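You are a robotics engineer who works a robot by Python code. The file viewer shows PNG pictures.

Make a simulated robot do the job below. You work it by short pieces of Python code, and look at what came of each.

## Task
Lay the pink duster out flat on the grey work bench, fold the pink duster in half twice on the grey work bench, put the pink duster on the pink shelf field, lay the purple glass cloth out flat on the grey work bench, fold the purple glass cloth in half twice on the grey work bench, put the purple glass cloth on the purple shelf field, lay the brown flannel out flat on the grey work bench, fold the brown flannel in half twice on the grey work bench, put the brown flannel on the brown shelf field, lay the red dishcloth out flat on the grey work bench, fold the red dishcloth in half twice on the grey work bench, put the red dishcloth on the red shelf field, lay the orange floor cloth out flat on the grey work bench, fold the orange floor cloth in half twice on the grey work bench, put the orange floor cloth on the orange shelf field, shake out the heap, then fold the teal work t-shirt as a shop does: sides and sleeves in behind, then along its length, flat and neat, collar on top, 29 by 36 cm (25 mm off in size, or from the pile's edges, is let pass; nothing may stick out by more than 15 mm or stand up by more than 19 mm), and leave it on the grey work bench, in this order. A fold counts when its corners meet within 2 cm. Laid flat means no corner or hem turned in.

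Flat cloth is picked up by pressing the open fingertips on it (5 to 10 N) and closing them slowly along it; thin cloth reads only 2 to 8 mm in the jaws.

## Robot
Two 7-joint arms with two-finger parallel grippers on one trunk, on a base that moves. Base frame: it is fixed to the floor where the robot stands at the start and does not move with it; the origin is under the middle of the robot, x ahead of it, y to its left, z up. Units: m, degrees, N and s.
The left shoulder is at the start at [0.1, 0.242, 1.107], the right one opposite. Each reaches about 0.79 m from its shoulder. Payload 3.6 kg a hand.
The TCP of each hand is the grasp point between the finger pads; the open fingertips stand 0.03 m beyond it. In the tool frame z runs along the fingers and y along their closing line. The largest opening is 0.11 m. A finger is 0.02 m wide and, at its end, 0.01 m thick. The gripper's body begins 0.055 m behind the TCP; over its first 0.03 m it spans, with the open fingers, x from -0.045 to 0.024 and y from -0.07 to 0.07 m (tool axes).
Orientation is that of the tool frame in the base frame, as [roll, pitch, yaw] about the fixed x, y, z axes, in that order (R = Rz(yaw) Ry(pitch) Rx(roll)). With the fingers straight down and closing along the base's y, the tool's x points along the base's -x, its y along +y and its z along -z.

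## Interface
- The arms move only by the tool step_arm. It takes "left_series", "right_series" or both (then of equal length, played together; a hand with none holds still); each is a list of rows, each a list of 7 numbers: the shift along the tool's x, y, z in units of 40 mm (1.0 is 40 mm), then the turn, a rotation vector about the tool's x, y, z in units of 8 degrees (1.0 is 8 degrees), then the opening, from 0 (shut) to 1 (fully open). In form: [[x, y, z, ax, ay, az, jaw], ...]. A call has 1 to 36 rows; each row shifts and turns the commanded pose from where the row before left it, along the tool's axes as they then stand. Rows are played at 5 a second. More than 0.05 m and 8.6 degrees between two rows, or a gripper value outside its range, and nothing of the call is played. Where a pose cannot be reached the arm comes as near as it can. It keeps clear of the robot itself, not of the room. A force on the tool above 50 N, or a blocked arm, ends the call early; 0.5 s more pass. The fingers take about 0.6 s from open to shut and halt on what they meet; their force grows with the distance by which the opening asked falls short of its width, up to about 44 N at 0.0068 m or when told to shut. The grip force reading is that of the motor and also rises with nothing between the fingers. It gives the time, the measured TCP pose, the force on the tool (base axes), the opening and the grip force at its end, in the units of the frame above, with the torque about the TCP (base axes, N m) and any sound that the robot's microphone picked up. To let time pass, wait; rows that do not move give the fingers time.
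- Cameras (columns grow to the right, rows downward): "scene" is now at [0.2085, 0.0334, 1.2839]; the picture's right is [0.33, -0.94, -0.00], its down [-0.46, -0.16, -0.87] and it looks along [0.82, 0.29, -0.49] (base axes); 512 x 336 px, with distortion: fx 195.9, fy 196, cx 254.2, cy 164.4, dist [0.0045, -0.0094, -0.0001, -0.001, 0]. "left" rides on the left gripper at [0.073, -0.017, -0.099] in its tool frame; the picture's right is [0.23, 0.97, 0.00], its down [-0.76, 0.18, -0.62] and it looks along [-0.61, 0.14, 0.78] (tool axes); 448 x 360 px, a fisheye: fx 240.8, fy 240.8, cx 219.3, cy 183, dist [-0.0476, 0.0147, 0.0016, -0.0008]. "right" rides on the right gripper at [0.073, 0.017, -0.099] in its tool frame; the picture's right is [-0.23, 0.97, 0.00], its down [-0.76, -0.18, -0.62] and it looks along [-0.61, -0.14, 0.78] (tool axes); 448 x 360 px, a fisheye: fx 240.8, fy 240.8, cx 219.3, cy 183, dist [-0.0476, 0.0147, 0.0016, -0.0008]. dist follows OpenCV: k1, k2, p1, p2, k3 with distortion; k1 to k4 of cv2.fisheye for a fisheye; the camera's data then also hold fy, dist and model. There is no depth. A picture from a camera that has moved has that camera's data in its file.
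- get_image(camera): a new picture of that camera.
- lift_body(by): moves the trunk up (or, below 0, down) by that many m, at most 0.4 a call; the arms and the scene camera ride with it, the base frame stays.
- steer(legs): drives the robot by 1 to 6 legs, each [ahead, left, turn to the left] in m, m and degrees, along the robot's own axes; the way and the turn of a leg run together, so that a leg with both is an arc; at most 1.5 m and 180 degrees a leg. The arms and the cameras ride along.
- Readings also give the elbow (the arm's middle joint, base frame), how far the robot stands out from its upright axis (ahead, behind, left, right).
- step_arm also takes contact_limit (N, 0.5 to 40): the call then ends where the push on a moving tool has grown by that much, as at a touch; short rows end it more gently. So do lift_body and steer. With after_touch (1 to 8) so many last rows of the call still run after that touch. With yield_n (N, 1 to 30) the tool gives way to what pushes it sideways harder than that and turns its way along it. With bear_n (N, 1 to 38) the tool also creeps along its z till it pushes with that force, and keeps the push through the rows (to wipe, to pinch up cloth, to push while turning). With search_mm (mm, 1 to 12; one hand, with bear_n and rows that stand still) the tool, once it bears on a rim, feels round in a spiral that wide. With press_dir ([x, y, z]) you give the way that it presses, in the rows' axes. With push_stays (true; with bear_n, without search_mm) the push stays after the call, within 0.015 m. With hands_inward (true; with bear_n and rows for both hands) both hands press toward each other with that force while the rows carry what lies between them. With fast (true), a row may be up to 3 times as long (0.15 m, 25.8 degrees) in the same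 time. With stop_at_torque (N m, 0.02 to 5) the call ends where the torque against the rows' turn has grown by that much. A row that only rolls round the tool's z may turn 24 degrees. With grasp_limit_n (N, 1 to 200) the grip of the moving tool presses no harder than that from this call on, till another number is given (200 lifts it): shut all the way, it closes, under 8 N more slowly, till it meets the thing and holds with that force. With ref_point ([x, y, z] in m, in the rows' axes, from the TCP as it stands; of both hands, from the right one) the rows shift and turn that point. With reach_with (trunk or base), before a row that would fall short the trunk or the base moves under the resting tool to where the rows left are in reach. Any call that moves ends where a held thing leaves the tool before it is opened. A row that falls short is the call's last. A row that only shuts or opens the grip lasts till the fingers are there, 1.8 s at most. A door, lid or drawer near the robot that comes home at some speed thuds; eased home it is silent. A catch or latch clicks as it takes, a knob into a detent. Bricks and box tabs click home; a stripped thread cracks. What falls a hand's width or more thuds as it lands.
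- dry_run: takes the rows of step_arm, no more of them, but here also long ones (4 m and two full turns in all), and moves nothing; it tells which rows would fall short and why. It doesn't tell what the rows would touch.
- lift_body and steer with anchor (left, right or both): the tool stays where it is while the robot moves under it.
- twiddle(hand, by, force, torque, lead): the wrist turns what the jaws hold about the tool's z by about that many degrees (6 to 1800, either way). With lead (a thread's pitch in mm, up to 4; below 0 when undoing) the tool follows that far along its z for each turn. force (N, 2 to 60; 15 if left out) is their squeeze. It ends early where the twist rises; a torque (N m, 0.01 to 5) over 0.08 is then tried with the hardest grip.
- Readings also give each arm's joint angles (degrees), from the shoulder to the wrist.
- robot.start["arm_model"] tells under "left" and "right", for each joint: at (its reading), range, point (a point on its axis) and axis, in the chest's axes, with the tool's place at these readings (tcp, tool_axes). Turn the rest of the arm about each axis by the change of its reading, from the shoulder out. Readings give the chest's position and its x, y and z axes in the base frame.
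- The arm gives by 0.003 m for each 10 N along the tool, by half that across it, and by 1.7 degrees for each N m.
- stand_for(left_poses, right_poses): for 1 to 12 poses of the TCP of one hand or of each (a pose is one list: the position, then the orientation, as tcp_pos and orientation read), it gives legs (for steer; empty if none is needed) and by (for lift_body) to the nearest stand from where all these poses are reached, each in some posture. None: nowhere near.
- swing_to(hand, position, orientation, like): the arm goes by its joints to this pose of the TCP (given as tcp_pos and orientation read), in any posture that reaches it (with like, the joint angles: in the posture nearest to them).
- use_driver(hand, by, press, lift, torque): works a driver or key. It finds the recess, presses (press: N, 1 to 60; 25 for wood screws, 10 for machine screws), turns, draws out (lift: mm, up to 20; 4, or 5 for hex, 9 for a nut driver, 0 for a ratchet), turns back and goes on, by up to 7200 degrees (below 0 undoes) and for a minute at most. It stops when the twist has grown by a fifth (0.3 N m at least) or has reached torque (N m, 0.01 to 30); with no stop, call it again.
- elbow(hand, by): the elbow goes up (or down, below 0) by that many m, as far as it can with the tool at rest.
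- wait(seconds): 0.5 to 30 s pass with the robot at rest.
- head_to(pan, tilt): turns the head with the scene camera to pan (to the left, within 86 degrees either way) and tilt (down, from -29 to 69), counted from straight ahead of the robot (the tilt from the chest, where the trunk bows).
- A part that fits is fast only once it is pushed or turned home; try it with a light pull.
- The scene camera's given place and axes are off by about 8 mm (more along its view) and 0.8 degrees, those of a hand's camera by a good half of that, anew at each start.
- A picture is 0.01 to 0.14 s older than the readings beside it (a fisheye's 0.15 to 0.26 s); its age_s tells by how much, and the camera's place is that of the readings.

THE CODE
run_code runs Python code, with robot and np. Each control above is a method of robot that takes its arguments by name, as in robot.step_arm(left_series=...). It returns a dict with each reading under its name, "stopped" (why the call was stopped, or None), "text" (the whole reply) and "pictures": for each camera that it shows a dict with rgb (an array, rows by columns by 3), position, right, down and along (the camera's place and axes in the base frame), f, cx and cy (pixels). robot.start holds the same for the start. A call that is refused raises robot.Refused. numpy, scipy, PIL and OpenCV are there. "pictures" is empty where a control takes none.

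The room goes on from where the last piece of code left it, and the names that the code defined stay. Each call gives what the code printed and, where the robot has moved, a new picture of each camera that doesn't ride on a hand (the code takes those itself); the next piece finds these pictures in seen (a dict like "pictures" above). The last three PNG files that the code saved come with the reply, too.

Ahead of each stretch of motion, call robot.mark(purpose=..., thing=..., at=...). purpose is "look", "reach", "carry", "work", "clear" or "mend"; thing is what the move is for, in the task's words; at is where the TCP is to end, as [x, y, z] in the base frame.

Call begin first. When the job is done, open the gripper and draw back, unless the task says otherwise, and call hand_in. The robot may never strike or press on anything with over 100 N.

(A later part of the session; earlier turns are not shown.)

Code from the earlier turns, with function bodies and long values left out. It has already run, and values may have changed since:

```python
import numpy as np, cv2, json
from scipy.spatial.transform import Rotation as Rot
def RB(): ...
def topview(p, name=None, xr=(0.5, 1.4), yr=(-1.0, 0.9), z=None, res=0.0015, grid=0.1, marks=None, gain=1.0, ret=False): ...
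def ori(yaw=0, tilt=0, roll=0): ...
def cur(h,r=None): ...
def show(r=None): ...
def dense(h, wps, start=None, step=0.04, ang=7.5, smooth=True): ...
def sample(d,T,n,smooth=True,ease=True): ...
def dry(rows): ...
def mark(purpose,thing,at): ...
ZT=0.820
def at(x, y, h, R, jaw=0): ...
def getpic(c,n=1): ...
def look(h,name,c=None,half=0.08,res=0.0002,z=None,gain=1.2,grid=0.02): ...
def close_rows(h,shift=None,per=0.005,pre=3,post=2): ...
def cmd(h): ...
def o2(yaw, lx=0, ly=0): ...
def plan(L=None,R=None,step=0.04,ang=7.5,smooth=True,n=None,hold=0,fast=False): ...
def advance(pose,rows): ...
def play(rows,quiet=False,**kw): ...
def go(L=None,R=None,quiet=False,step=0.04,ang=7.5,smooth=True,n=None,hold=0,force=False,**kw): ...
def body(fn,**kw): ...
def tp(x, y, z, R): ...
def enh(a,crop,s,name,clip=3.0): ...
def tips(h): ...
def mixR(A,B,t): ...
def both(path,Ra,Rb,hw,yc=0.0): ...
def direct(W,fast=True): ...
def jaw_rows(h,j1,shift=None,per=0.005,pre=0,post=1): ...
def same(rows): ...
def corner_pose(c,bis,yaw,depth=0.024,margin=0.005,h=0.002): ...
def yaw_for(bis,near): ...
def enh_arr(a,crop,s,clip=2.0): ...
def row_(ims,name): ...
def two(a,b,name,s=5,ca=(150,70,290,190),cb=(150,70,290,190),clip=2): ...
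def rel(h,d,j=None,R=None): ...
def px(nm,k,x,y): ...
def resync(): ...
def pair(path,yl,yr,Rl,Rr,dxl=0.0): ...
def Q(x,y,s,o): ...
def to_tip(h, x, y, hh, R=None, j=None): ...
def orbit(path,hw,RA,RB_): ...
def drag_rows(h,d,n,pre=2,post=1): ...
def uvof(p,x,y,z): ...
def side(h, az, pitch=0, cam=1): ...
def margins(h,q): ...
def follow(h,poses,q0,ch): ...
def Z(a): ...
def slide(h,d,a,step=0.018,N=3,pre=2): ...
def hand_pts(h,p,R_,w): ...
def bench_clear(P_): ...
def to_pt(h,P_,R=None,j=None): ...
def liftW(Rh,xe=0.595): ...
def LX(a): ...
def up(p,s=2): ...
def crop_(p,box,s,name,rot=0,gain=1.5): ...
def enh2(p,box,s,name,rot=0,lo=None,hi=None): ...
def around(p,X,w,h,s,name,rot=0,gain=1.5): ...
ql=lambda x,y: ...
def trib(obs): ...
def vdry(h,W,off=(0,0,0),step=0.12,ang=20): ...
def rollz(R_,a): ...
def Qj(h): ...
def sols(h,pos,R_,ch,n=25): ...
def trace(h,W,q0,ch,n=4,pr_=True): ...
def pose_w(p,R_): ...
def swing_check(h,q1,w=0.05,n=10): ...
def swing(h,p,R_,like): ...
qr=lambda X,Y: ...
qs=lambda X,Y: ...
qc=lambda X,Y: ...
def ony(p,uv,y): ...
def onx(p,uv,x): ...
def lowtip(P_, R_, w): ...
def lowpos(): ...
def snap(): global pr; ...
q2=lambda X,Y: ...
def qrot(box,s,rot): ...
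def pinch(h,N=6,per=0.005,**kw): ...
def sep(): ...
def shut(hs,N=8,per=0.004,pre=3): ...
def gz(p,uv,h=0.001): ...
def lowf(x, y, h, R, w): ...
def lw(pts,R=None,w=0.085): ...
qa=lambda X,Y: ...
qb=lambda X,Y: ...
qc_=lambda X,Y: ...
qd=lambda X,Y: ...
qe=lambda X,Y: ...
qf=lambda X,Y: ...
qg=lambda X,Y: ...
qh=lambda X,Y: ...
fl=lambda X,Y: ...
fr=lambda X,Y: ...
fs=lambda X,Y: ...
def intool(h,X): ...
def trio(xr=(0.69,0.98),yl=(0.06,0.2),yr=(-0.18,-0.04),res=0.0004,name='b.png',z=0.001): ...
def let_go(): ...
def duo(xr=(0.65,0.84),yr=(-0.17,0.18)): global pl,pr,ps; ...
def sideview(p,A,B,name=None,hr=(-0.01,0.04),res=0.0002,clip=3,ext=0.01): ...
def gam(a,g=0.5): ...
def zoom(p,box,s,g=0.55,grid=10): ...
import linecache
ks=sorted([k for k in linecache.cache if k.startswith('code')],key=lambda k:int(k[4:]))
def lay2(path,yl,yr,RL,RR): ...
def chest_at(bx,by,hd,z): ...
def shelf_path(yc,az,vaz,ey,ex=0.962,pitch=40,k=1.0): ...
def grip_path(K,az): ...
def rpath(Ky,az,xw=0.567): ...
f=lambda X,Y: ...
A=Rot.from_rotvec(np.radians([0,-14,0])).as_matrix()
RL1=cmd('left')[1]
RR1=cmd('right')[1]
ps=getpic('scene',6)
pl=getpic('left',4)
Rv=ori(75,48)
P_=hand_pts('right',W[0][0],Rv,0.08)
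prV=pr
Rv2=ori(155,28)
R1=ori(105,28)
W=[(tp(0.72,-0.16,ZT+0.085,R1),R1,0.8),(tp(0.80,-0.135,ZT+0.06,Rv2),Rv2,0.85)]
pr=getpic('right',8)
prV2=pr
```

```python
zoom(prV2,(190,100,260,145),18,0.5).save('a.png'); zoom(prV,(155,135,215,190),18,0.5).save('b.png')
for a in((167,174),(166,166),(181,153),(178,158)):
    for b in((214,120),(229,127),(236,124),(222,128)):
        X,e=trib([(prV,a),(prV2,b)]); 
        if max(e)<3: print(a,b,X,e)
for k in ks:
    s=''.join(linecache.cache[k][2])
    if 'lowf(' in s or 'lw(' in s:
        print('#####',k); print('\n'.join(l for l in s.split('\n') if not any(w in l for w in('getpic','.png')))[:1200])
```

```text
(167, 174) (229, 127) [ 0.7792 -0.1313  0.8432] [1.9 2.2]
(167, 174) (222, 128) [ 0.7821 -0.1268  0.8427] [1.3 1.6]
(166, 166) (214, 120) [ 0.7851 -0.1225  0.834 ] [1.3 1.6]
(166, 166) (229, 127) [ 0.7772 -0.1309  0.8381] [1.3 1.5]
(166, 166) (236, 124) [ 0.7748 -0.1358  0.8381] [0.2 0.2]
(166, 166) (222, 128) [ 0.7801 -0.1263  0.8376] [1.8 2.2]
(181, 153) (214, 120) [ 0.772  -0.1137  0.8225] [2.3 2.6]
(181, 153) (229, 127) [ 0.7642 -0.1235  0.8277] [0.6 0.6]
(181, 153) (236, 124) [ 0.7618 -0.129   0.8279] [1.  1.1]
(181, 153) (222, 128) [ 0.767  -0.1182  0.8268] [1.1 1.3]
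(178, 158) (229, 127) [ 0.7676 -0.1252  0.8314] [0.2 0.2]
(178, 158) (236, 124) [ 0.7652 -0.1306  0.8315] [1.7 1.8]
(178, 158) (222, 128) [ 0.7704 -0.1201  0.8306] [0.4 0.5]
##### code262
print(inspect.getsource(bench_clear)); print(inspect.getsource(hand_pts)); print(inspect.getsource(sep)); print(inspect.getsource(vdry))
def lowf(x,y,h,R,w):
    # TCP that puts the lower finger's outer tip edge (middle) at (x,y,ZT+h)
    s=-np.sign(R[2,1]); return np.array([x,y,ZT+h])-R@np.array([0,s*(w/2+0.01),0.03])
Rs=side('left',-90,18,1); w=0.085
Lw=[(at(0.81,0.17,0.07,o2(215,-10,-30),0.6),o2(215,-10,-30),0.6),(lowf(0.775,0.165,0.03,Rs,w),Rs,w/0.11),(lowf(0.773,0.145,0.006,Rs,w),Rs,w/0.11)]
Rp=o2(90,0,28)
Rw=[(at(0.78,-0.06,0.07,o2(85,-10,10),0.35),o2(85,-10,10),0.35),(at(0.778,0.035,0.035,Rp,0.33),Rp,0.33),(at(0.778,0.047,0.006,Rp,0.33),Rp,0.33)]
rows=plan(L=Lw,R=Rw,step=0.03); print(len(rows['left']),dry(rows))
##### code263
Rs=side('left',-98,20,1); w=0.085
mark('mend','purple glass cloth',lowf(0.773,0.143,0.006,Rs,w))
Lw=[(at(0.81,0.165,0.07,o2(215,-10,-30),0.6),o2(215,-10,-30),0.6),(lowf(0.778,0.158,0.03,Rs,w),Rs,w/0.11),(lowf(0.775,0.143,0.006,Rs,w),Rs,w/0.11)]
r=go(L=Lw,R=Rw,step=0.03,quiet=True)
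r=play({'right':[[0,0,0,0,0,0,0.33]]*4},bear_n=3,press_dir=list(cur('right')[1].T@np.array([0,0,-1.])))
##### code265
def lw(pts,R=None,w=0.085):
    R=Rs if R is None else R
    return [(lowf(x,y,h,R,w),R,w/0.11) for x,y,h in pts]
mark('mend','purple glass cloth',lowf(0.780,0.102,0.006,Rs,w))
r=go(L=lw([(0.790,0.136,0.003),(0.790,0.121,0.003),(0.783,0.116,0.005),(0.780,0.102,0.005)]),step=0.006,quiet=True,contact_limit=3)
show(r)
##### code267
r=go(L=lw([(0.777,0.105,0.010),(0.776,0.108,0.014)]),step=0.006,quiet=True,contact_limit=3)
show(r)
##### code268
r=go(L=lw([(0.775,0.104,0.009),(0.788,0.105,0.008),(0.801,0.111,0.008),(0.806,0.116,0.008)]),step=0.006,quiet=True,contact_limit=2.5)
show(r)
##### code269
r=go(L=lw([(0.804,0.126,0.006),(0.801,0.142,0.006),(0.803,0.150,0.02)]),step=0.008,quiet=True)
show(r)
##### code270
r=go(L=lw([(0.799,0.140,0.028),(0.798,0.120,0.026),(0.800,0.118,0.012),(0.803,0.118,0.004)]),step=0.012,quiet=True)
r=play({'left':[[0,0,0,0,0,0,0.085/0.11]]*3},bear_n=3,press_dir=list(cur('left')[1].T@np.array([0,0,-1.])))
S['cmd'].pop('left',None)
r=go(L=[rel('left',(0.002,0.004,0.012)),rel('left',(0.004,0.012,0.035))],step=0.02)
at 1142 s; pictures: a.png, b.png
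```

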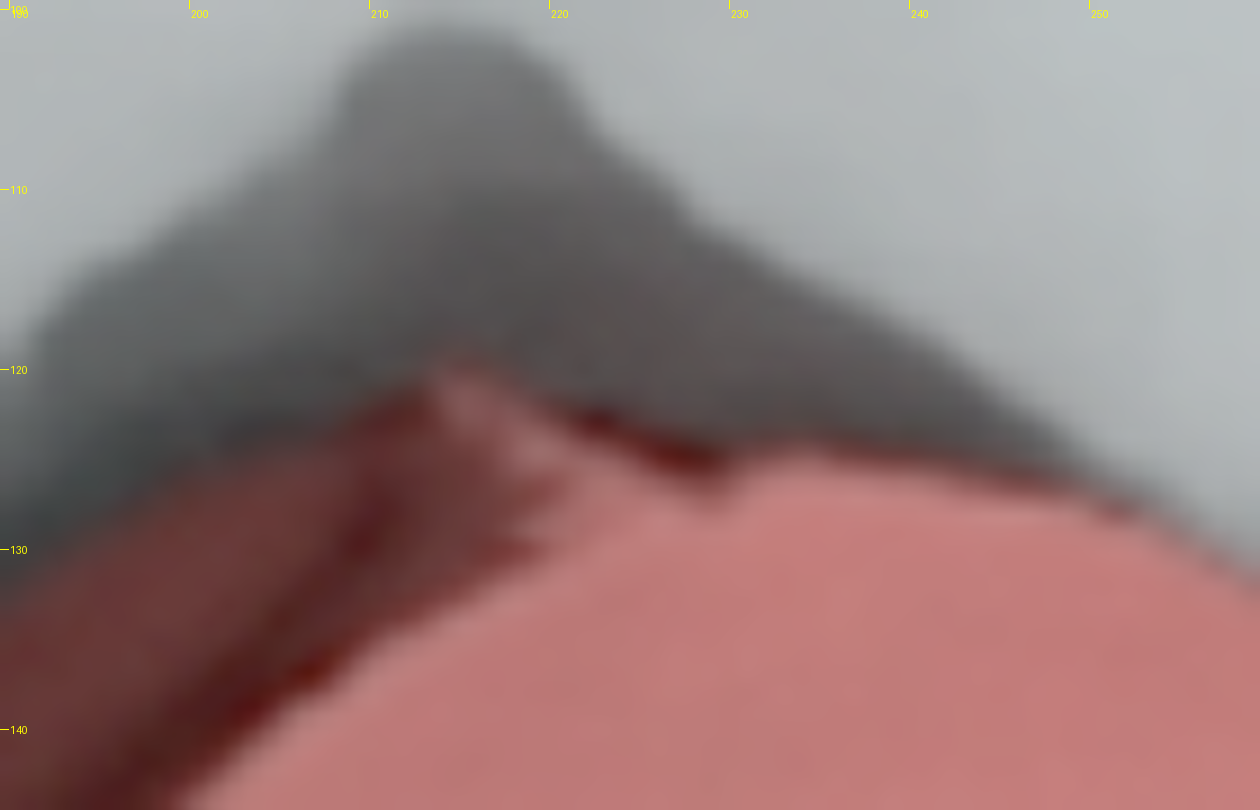

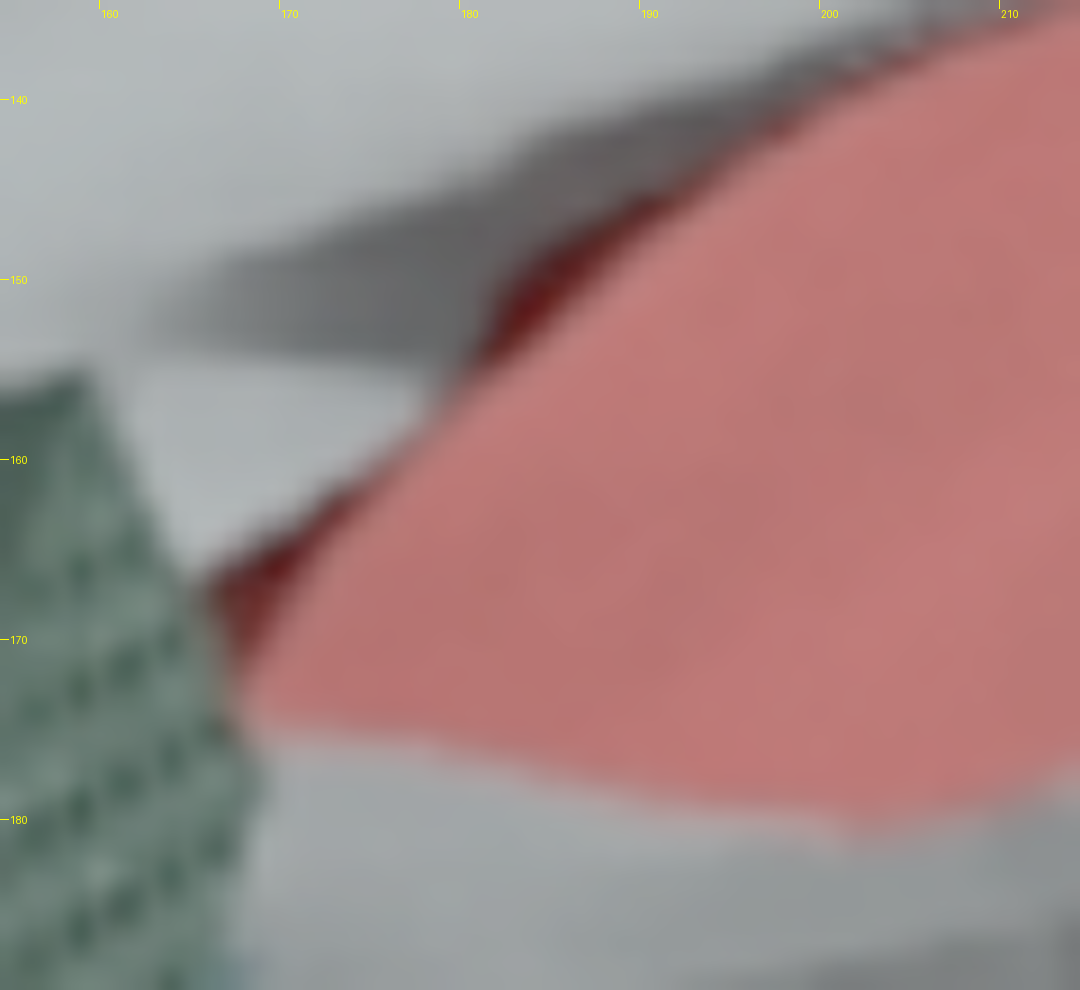

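```python
Rs=side('right',42,20,1); w=0.085
Rp=o2(270,0,-30)
R1=o2(70,10,15); R2=mixR(o2(0,20,20),Rs,0.3)
Rw=[(tp(0.77,-0.16,ZT+0.08,R1),R1,0.8),(tp(0.76,-0.165,ZT+0.085,R2),R2,0.8),(lowf(0.762,-0.16,0.025,Rs,w),Rs,w/0.11),(lowf(0.765,-0.150,0.005,Rs,w),Rs,w/0.11)]
Lw=[(at(0.73,0.08,0.06,o2(270,-10,-12),0.3),o2(270,-10,-12),0.3),(at(0.71,0.0,0.05,Rp,0.2),Rp,0.2),(at(0.705,-0.04,0.025,Rp,0.2),Rp,0.2),(at(0.705,-0.045,0.005,Rp,0.2),Rp,0.2)]
rows=plan(L=Lw,R=Rw,step=0.03); print(len(rows['left']),dry(rows))
D=dense('right',Rw,start=cmd('right'),step=0.02,ang=5)
def tray_clear(P_):
    # distance to the tray's rim box as it now stands (front-left corner 0.78,-0.22)
    a=np.radians(-12.5); e1=np.array([np.cos(a),np.sin(a)]); e2=np.array([np.sin(a),-np.cos(a)])
    q=P_[:,:2]-np.array([0.783,-0.205]); d1=-(q@e1); d2=-(q@e2); dz=P_[:,2]-0.885
    D_=np.stack([d1,d2,dz],1); return float(np.where((D_>0).any(1),np.linalg.norm(np.maximum(D_,0),axis=1),D_.max(1)).min())
for p,R_,jj in sample(D,D[0],12,False):
    P_=hand_pts('right',p,R_,jj*0.11); print(bench_clear(P_)[0],round(tray_clear(P_),3),end=' | ')
P_=hand_pts('right',lowf(0.805,-0.105,0.005,Rs,w),Rs,w); print('\n',tray_clear(P_))
```

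```text
30 every row is in reach
0.0583 0.025 | 0.0622 0.04 | 0.0667 0.054 | 0.0701 0.051 | 0.0734 0.028 | 0.0717 0.009 | 0.0627 0.001 | 0.0553 0.002 | 0.049 0.017 | 0.036 0.022 | 0.028 0.033 | 0.005 0.033 | 
 0.0205752345766471
at 1142 s; pictures: scene
```

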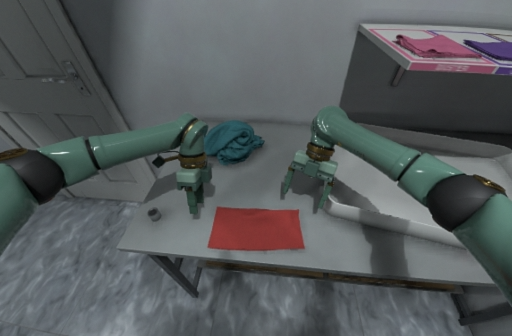

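```python
Rw=[(tp(0.74,-0.135,ZT+0.10,R1),R1,0.7),(tp(0.725,-0.15,ZT+0.095,R2),R2,0.7),(lowf(0.745,-0.16,0.028,Rs,w),Rs,w/0.11),(lowf(0.762,-0.152,0.005,Rs,w),Rs,w/0.11)]
Lw=[(at(0.745,0.12,0.05,o2(270,-15,-8),0.3),o2(270,-15,-8),0.3),(at(0.715,0.04,0.05,o2(270,-4,-25),0.2),o2(270,-4,-25),0.2),(at(0.705,-0.035,0.03,Rp,0.2),Rp,0.2),(at(0.705,-0.045,0.005,Rp,0.2),Rp,0.2)]
D=dense('right',Rw,start=cmd('right'),step=0.02,ang=5)
print([round(tray_clear(hand_pts('right',p,R_,jj*0.11)),3) for p,R_,jj in sample(D,D[0],14,False)])
mark('mend','red dishcloth',Rw[-1][0])
go(L=Lw,R=Rw,step=0.03,quiet=True)
r=play({'left':[[0,0,0,0,0,0,0.2]]*4},bear_n=3,press_dir=list(cur('left')[1].T@np.array([0,0,-1.])),push_stays=True)
pr=getpic('right',6); ps=getpic('scene',3)
crop_(pr,(100,0,400,260),4,'b.png',rot=90,gain=1.5)
```

```text
[0.03, 0.049, 0.067, 0.075, 0.063, 0.052, 0.042, 0.042, 0.041, 0.05, 0.052, 0.049, 0.048, 0.035]
t 1150.2 stopped: None
  left [ 0.7068 -0.0289  0.8529] [-89.8  29.7  -0.5] F [-0.   1.5  3.6] w 0.0221 g 0.1 q [53, 27, -69, 106, -141, 83, 134]
  right [ 0.7532 -0.159   0.8809] [-48.1   0.2  69.8] F [0.1 0.2 0.4] w 0.0851 g 0.2 q [20, 49, -49, 119, 16, -23, 128]
  base [ 0.296 -0.031] -0.6 chest [ 0.348 -0.031  1.198] bow 7.9 trunk [-0.312, 0.451]
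at 1150 s; pictures: scene, b.png
```

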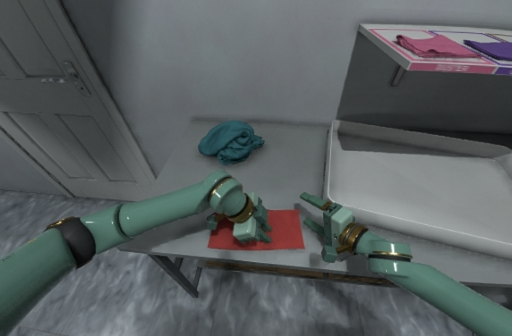

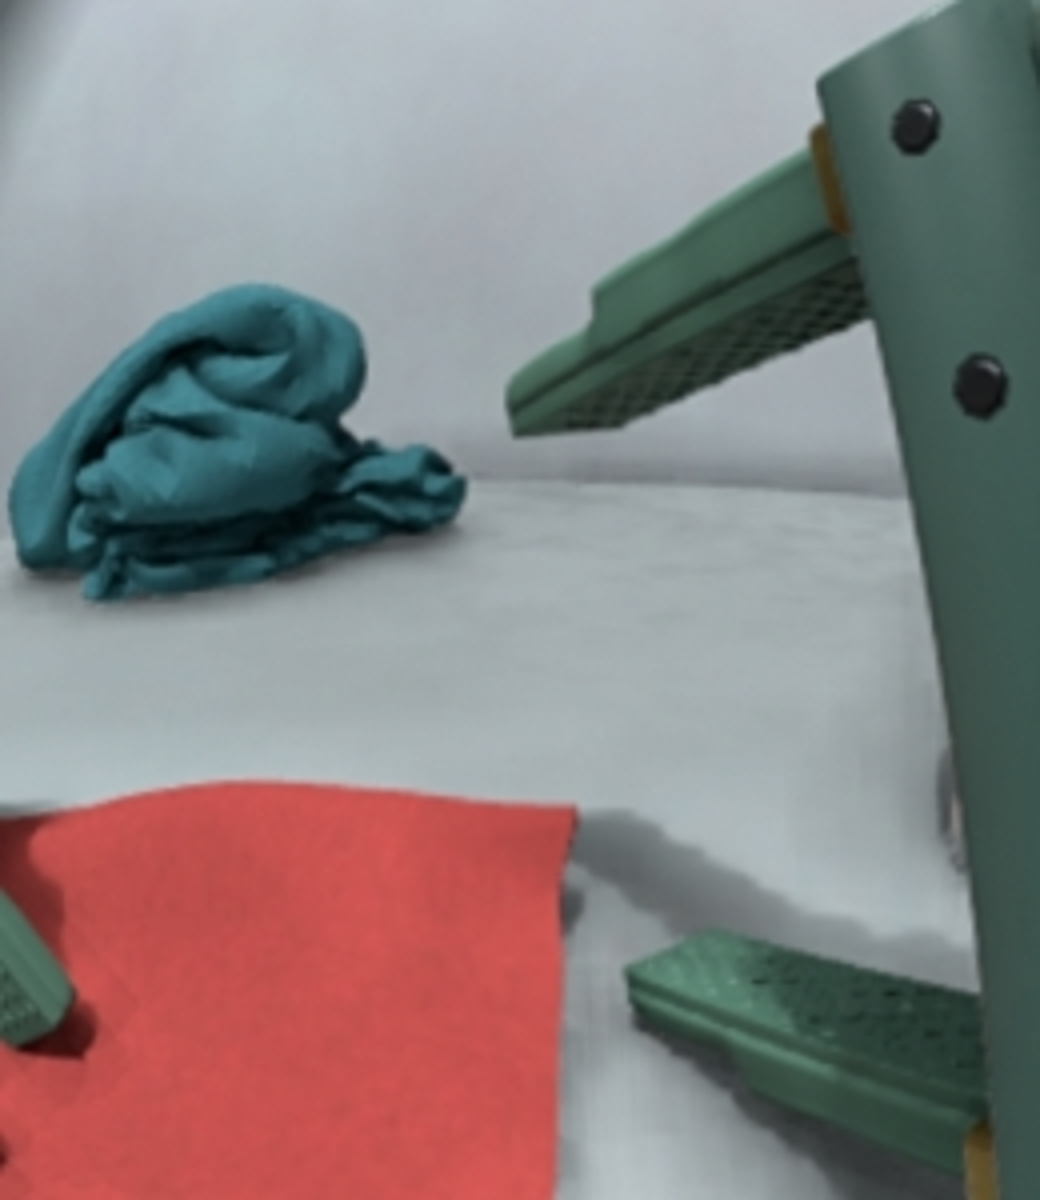

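```python
r=go(R=lw([(0.776,-0.145,0.0025),(0.778,-0.1325,0.0025),(0.768,-0.130,0.004)]),step=0.006,quiet=True,contact_limit=3); show(r)
pr=getpic('right',4); a=crop_(pr,(140,60,340,220),4,None,rot=90,gain=1.5)
r=go(R=lw([(0.755,-0.127,0.006),(0.745,-0.120,0.006)]),step=0.006,quiet=True,contact_limit=3); show(r)
pr=getpic('right',4); row_([a,crop_(pr,(140,60,340,220),4,None,rot=90,gain=1.5)],'b.png')
ps=getpic('scene',5); zoom(ps,(270,190,340,260),12,0.7).save('a.png')
```

```text
t 1151.6 stopped: stopped in row 4 (right hand): the force on the tool changed by as much as was asked; the commanded pose now lies on the row's line, as far along as the tool got
  left [ 0.7069 -0.0288  0.8529] [-89.8  29.7  -0.5] F [-1.5  0.4  3. ] w 0.0221 g 0.1 q [53, 27, -69, 106, -141, 83, 134]
  right [ 0.7646 -0.1534  0.8804] [-48.    0.2  69.9] F [1.5 0.8 1.5] w 0.0852 g 0.0 q [23, 48, -50, 117, 17, -23, 127]
  base [ 0.296 -0.031] -0.6 chest [ 0.348 -0.031  1.198] bow 7.9 trunk [-0.312, 0.451]
t 1151.6 stopped: stopped in row 4 (right hand): the force on the tool changed by as much as was asked; the commanded pose now lies on the row's line, as far along as the tool got
  left [ 0.7069 -0.0288  0.8529] [-89.8  29.7  -0.5] F [-1.5  0.4  3. ] w 0.0221 g 0.1 q [53, 27, -69, 106, -141, 83, 134]
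  right [ 0.7646 -0.1534  0.8804] [-48.    0.2  69.9] F [1.5 0.8 1.5] w 0.0852 g 0.0 q [23, 48, -50, 117, 17, -23, 127]
  base [ 0.296 -0.031] -0.6 chest [ 0.348 -0.031  1.198] bow 7.9 trunk [-0.312, 0.451]
t 1153.6 stopped: None
  left [ 0.7069 -0.0288  0.8529] [-89.8  29.7  -0.5] F [-0.2  1.   3.4] w 0.0221 g 0.0 q [53, 27, -69, 106, -141, 83, 134]
  right [ 0.7387 -0.1277  0.8845] [-48.1   0.4  69.9] F [-0.1  0.7  0.1] w 0.085 g 0.0 q [18, 44, -48, 121, 14, -30, 128]
  base [ 0.296 -0.031] -0.6 chest [ 0.348 -0.031  1.198] bow 7.9 trunk [-0.312, 0.451]
at 1154 s; pictures: scene, b.png, a.png
```

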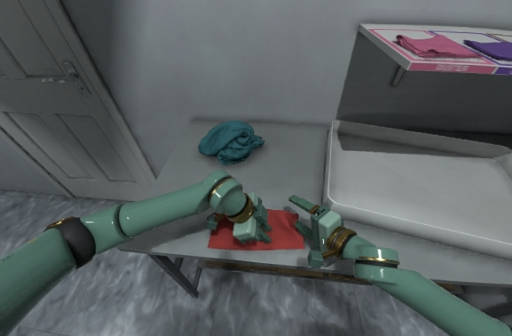

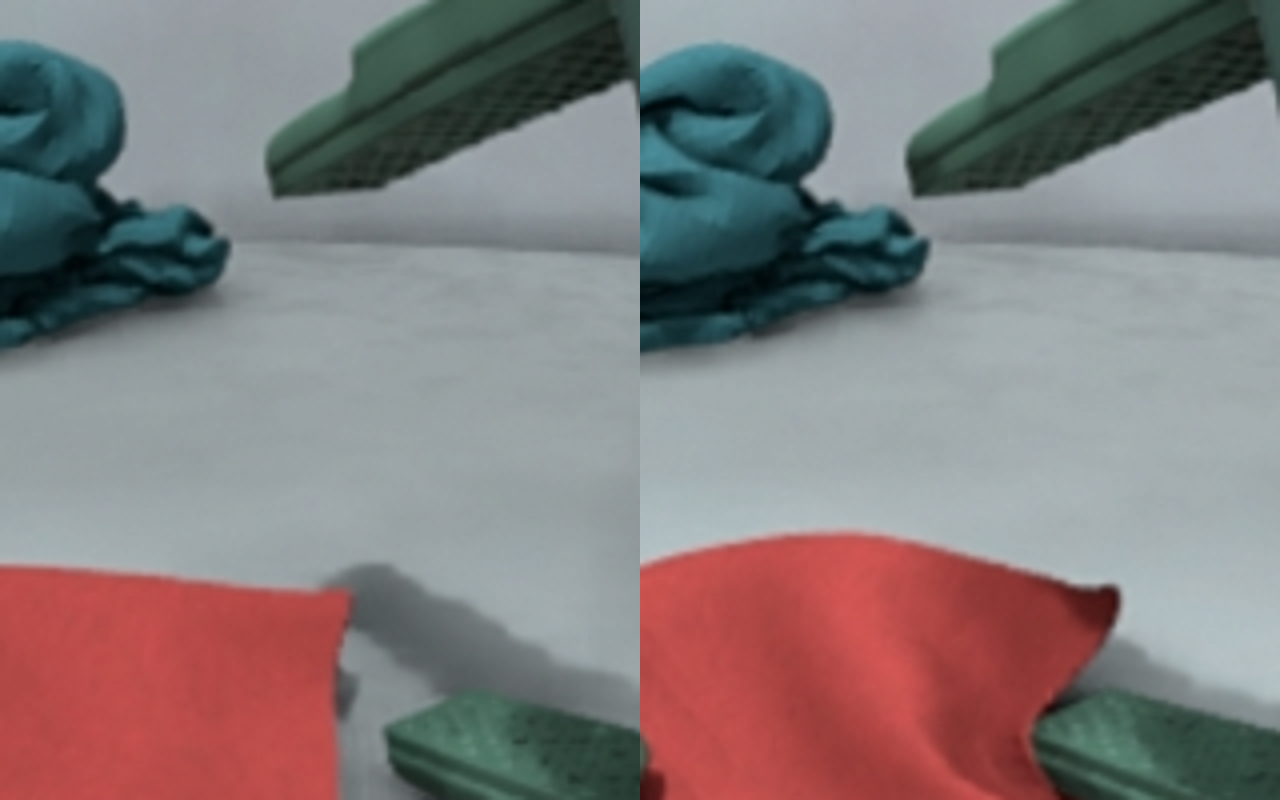

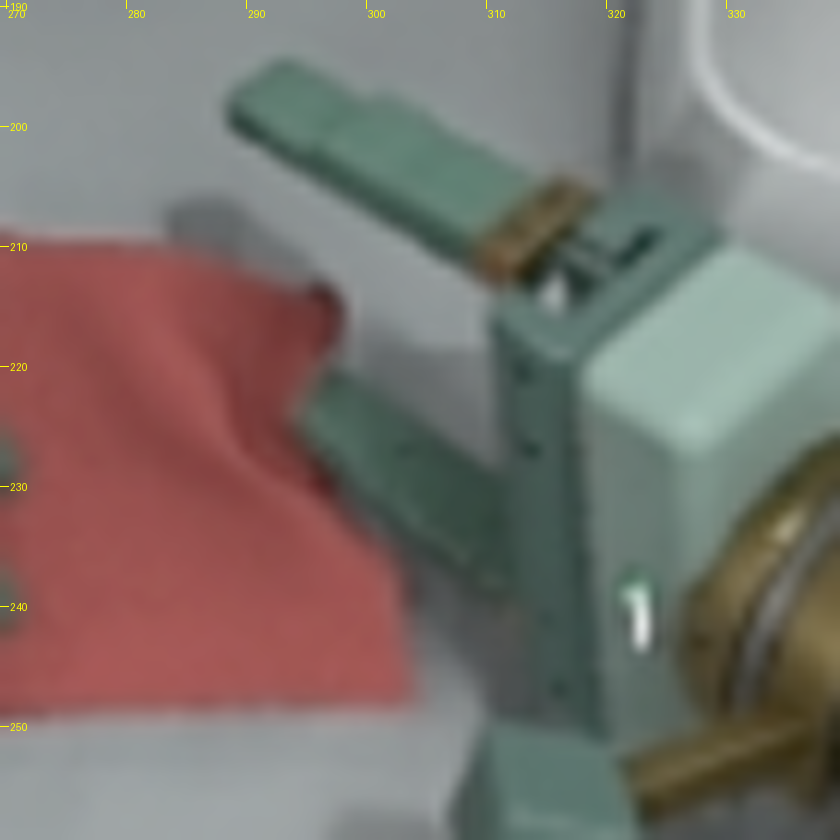

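```python
r=go(R=lw([(0.752,-0.133,0.0045),(0.762,-0.141,0.004)]),step=0.008,hold=1)
pr=getpic('right',6); crop_(pr,(170,80,330,200),7,'b.png',rot=90,gain=1.5)
ps=getpic('scene',5); zoom(ps,(270,190,340,260),12,0.7).save('a.png')
```

```text
t 1154.7 stopped: None
  left [ 0.707  -0.0289  0.8528] [-89.8  29.7  -0.5] F [-1.2  0.3  3.5] w 0.0221 g 0.1 q [53, 27, -69, 106, -141, 83, 134]
  right [ 0.7574 -0.1482  0.8829] [-48.    0.2  69.8] F [ 0.5 -0.2  0.3] w 0.085 g 0.0 q [21, 47, -49, 118, 17, -25, 127]
  base [ 0.296 -0.031] -0.6 chest [ 0.348 -0.031  1.198] bow 7.9 trunk [-0.312, 0.451]
at 1155 s; pictures: scene, b.png, a.png
```

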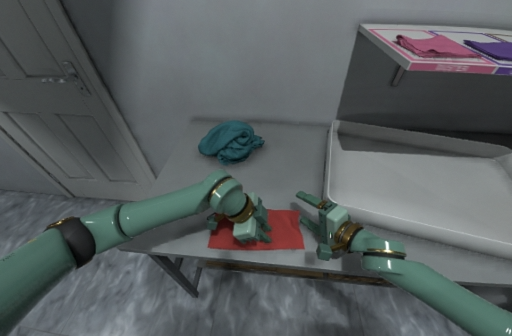

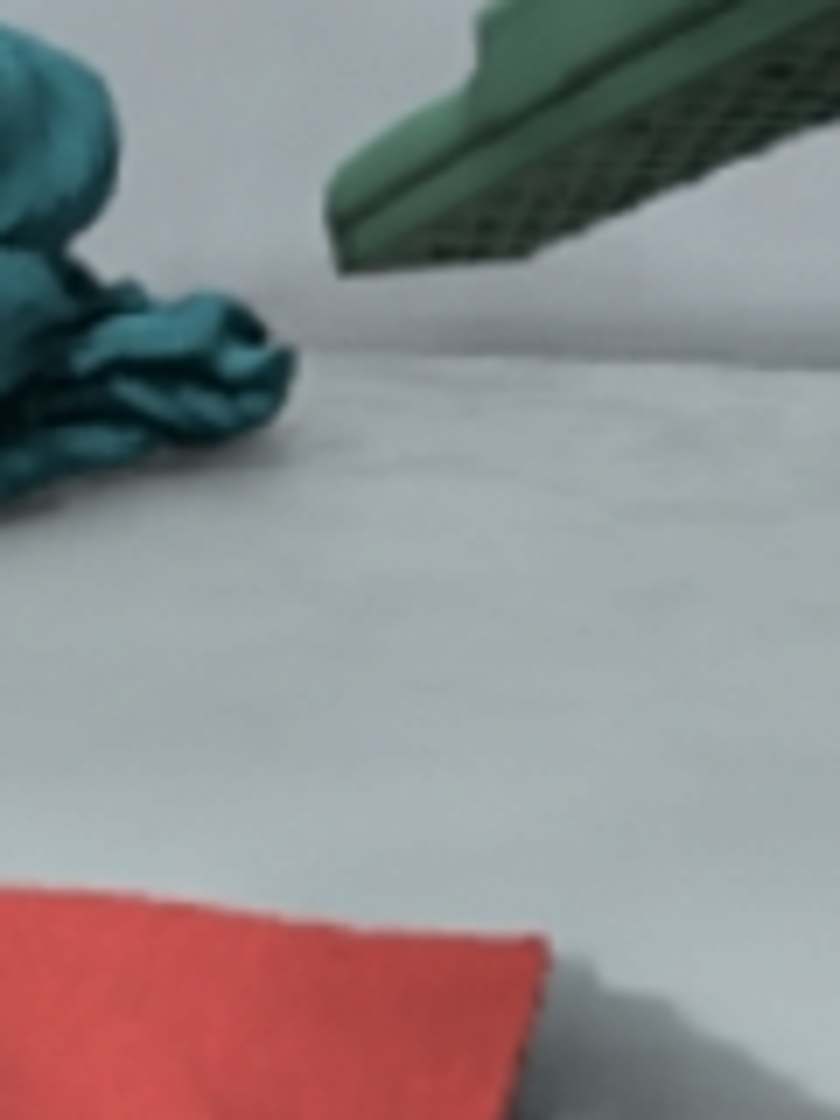

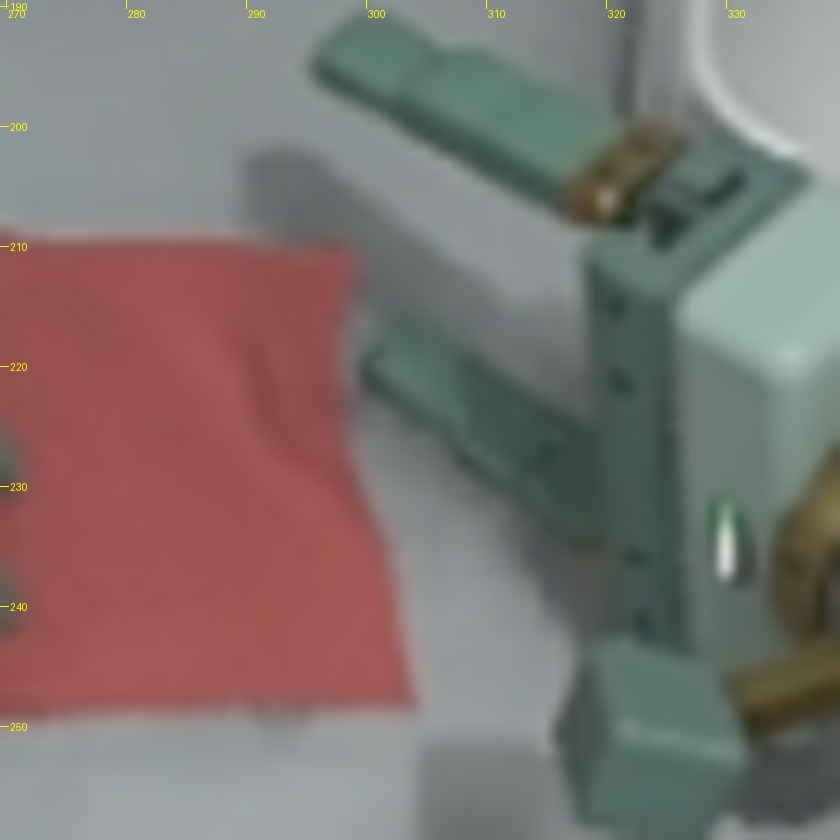

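```python
prV3=pr; crop_(pr,(110,80,250,200),7,'b.png',rot=90,gain=1.5)
pl=getpic('left',4); zoom(pl,(100,60,340,240),4,0.6,grid=20).save('c.png')
print(cur('right')[0]+cur('right')[1]@np.array([0,-np.sign(cur('right')[1][2,1])*(0.0425+0.01),0.03]))
```

```text
[ 0.76494282 -0.14163914  0.82327053]
at 1155 s; pictures: b.png, c.png
```

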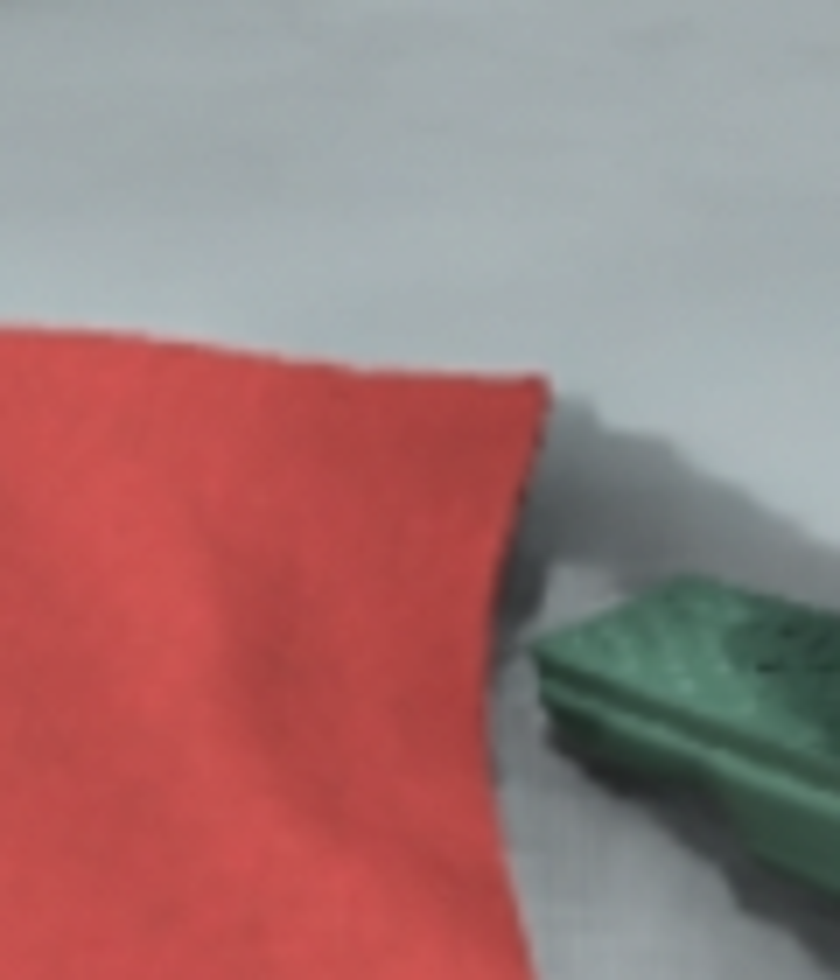

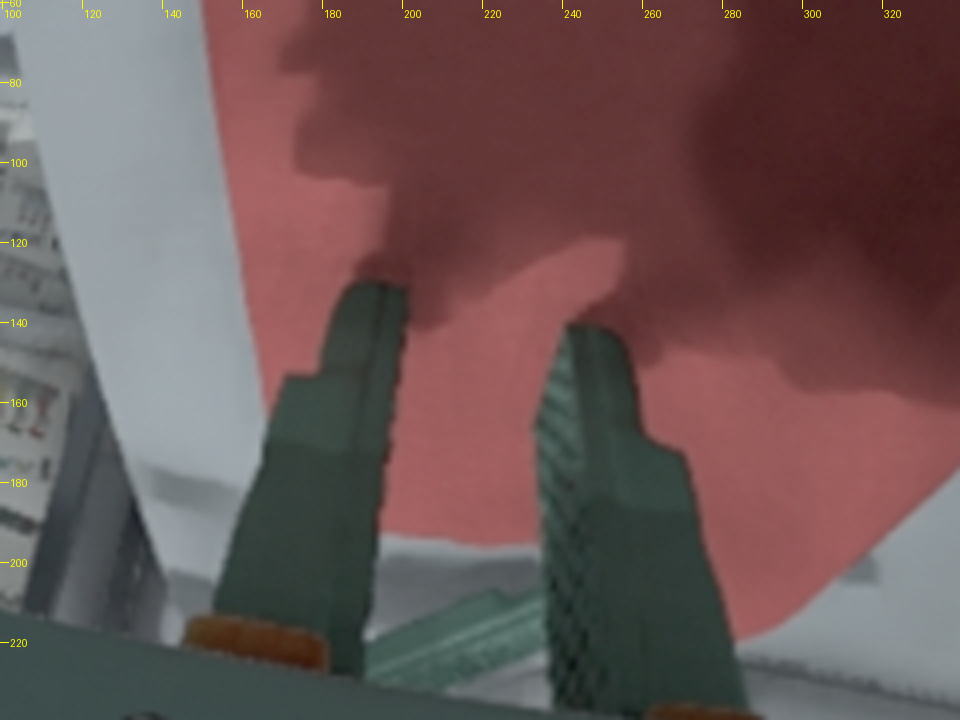

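```python
r=go(R=lw([(0.777,-0.143,0.004),(0.780,-0.129,0.004)]),step=0.007,hold=1)
pr=getpic('right',4); a=crop_(pr,(110,80,250,200),5,None,rot=90,gain=1.5); a.save('b.png')
ps=getpic('scene',5); zoom(ps,(270,190,340,260),10,0.7).save('a.png')
```

```text
t 1156.0 stopped: None
  left [ 0.7069 -0.0288  0.8529] [-89.8  29.7  -0.5] F [-0.8  0.   3.5] w 0.0221 g 0.1 q [53, 27, -69, 106, -141, 83, 134]
  right [ 0.7755 -0.1351  0.8831] [-48.    0.2  69.8] F [-0.1 -0.1  0.5] w 0.085 g 0.0 q [25, 44, -51, 115, 19, -26, 126]
  base [ 0.296 -0.031] -0.6 chest [ 0.348 -0.031  1.198] bow 7.9 trunk [-0.312, 0.451]
at 1156 s; pictures: scene, b.png, a.png
```

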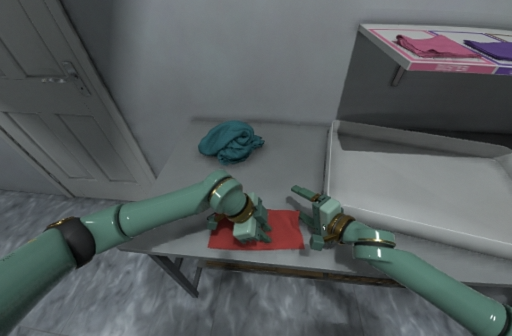

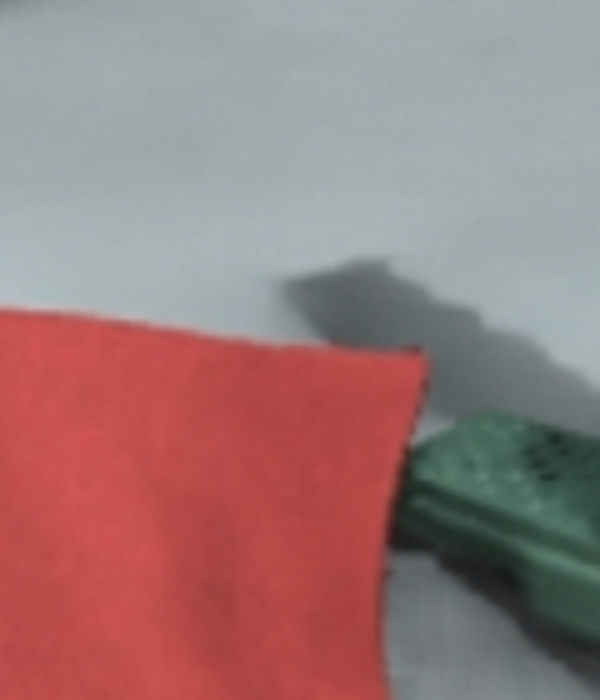

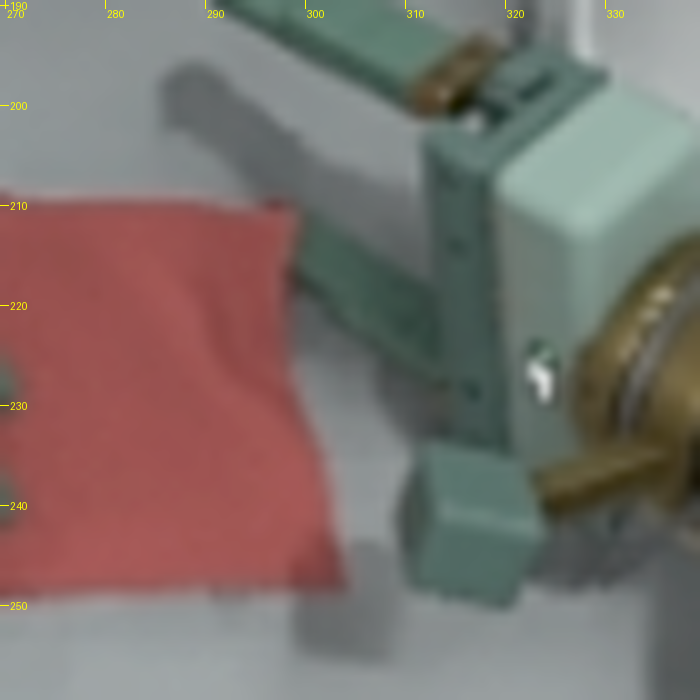

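```python
r=go(R=lw([(0.777,-0.121,0.005),(0.770,-0.118,0.012),(0.756,-0.115,0.014)]),step=0.006,hold=1)
pr=getpic('right',4); a=crop_(pr,(110,80,270,200),6,None,rot=90,gain=1.5); a.save('b.png')
ps=getpic('scene',5); zoom(ps,(270,190,340,260),10,0.7).save('a.png')
```

```text
t 1157.5 stopped: None
  left [ 0.7069 -0.0288  0.8529] [-89.8  29.7  -0.5] F [-0.3 -0.5  2.6] w 0.0221 g 0.1 q [53, 27, -69, 106, -141, 83, 134]
  right [ 0.7508 -0.124   0.8925] [-48.1  -0.1  70.1] F [-0.4  0.3  0.1] w 0.085 g 0.0 q [21, 43, -49, 120, 17, -31, 128]
  base [ 0.296 -0.031] -0.6 chest [ 0.348 -0.031  1.198] bow 7.9 trunk [-0.312, 0.451]
at 1158 s; pictures: scene, b.png, a.png
```

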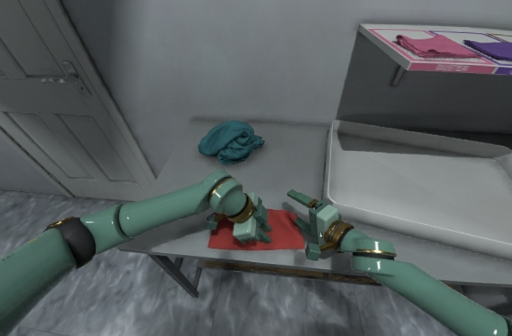

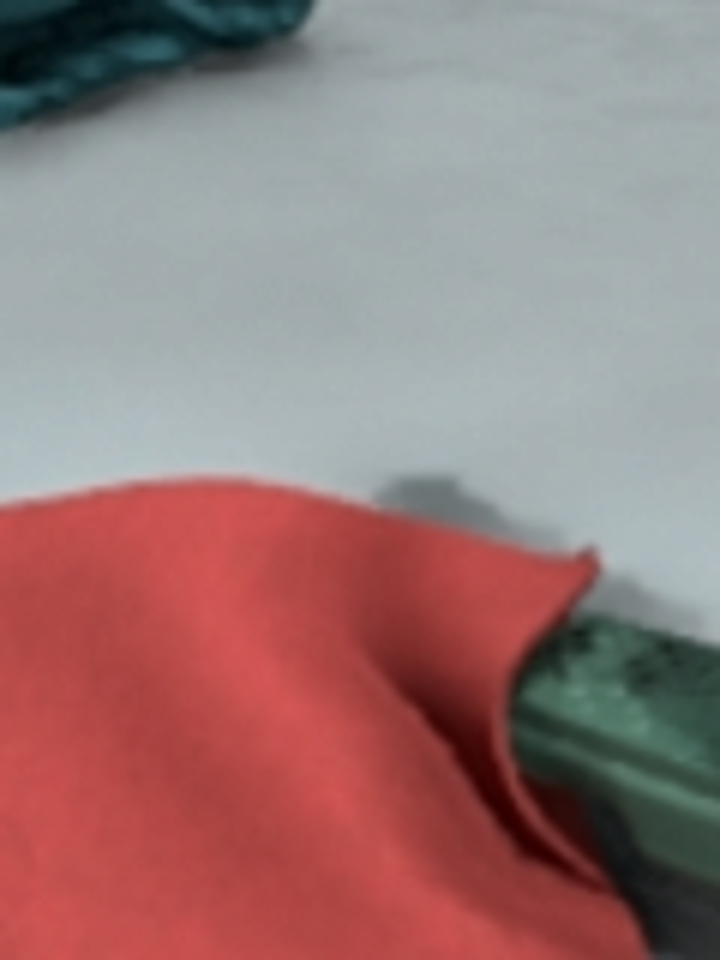

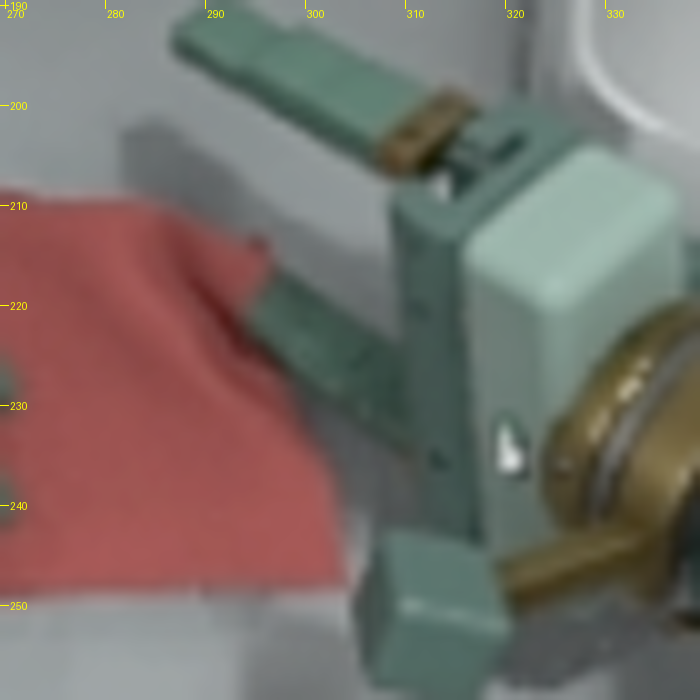

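```python
r=go(R=lw([(0.763,-0.106,0.010),(0.780,-0.104,0.008)]),step=0.006,hold=1)
pr=getpic('right',3); a=crop_(pr,(110,80,270,200),5,None,rot=90,gain=1.5)
ps=getpic('scene',4); b=zoom(ps,(265,190,335,260),8,0.7)
r=go(R=lw([(0.792,-0.106,0.008),(0.803,-0.111,0.007)]),step=0.006,hold=1,contact_limit=2.5)
pr=getpic('right',3); row_([a,crop_(pr,(110,80,270,200),5,None,rot=90,gain=1.5)],'b.png')
ps=getpic('scene',4); row_([b,zoom(ps,(265,190,335,260),8,0.7)],'a.png')
```

```text
t 1158.8 stopped: None
  left [ 0.707  -0.0289  0.8528] [-89.8  29.7  -0.5] F [-1.4  0.   3.9] w 0.0221 g 0.2 q [53, 27, -69, 106, -141, 83, 134]
  right [ 0.7745 -0.1112  0.8867] [-48.1  -0.2  70.1] F [-1.3 -0.2  0. ] w 0.085 g 0.0 q [25, 40, -51, 115, 19, -30, 127]
  base [ 0.296 -0.031] -0.6 chest [ 0.348 -0.031  1.198] bow 7.9 trunk [-0.312, 0.451]
t 1160.3 stopped: None
  left [ 0.707  -0.0289  0.8529] [-89.8  29.7  -0.5] F [-0.9  0.3  2.2] w 0.0221 g 0.1 q [53, 27, -69, 106, -141, 83, 134]
  right [ 0.7976 -0.1181  0.8856] [-48.1  -0.1  70.1] F [ 0.3  0.4 -0.2] w 0.085 g 0.1 q [30, 40, -53, 111, 22, -27, 125]
  base [ 0.296 -0.031] -0.6 chest [ 0.348 -0.031  1.198] bow 7.9 trunk [-0.312, 0.451]
at 1160 s; pictures: scene, b.png, a.png
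```

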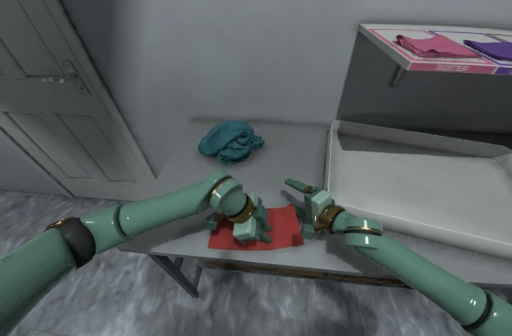

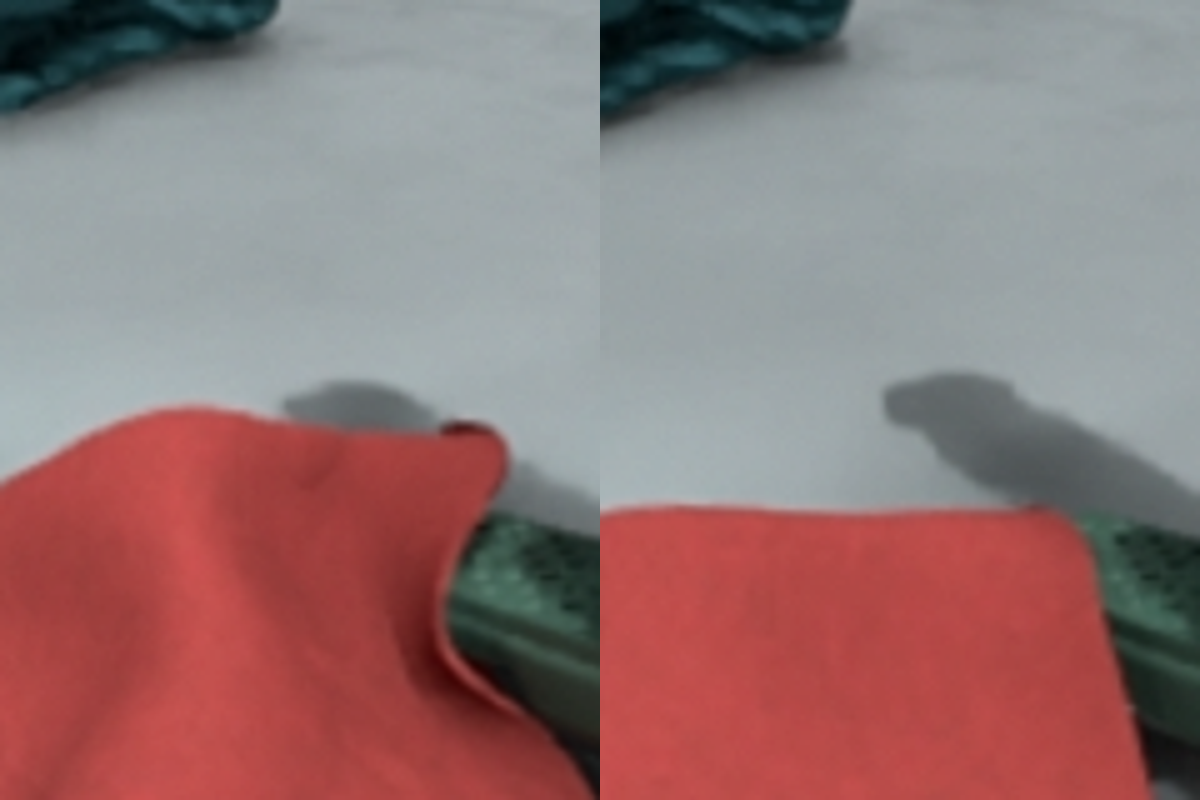

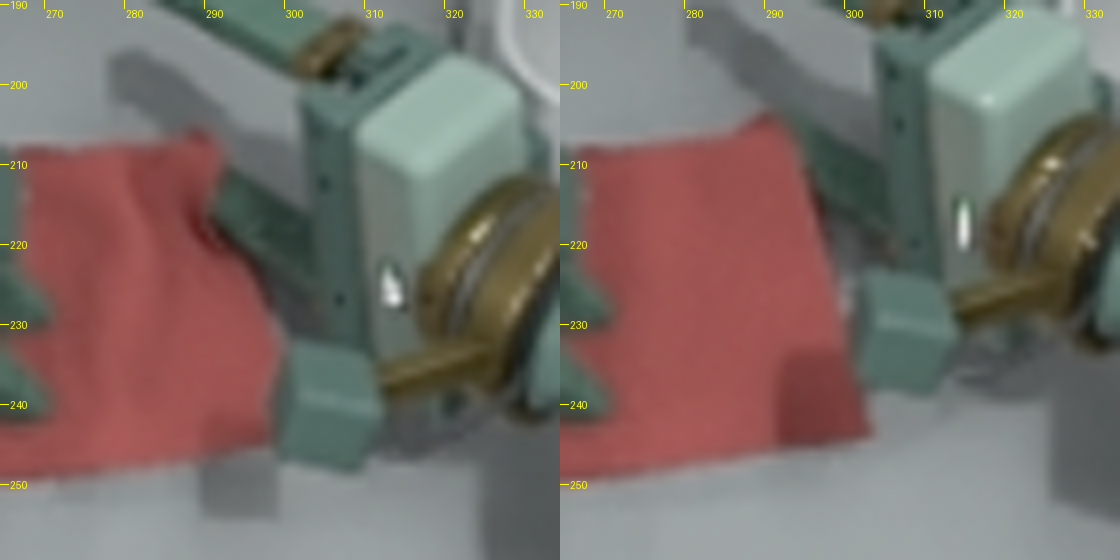

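```python
r=go(R=lw([(0.807,-0.120,0.006),(0.806,-0.135,0.005),(0.798,-0.150,0.005),(0.785,-0.162,0.012)]),step=0.007,hold=1)
pr=getpic('right',3); crop_(pr,(100,40,300,220),5,'b.png',rot=90,gain=1.5)
ps=getpic('scene',5); topview(ps,'a.png',xr=(0.62,0.84),yr=(-0.18,0.18),res=0.0003,grid=0.02,gain=1.4)
```

```text
t 1162.6 stopped: None
  left [ 0.7069 -0.0288  0.8528] [-89.8  29.7  -0.5] F [-0.5  1.1  4. ] w 0.0221 g 0.0 q [53, 27, -69, 106, -141, 83, 134]
  right [ 0.7796 -0.1703  0.891 ] [-48.1  -0.1  70.1] F [-0.8 -0.1 -1.2] w 0.085 g 0.0 q [27, 50, -51, 116, 22, -21, 126]
  base [ 0.296 -0.031] -0.6 chest [ 0.349 -0.031  1.198] bow 7.9 trunk [-0.312, 0.451]
at 1163 s; pictures: scene, b.png, a.png
```

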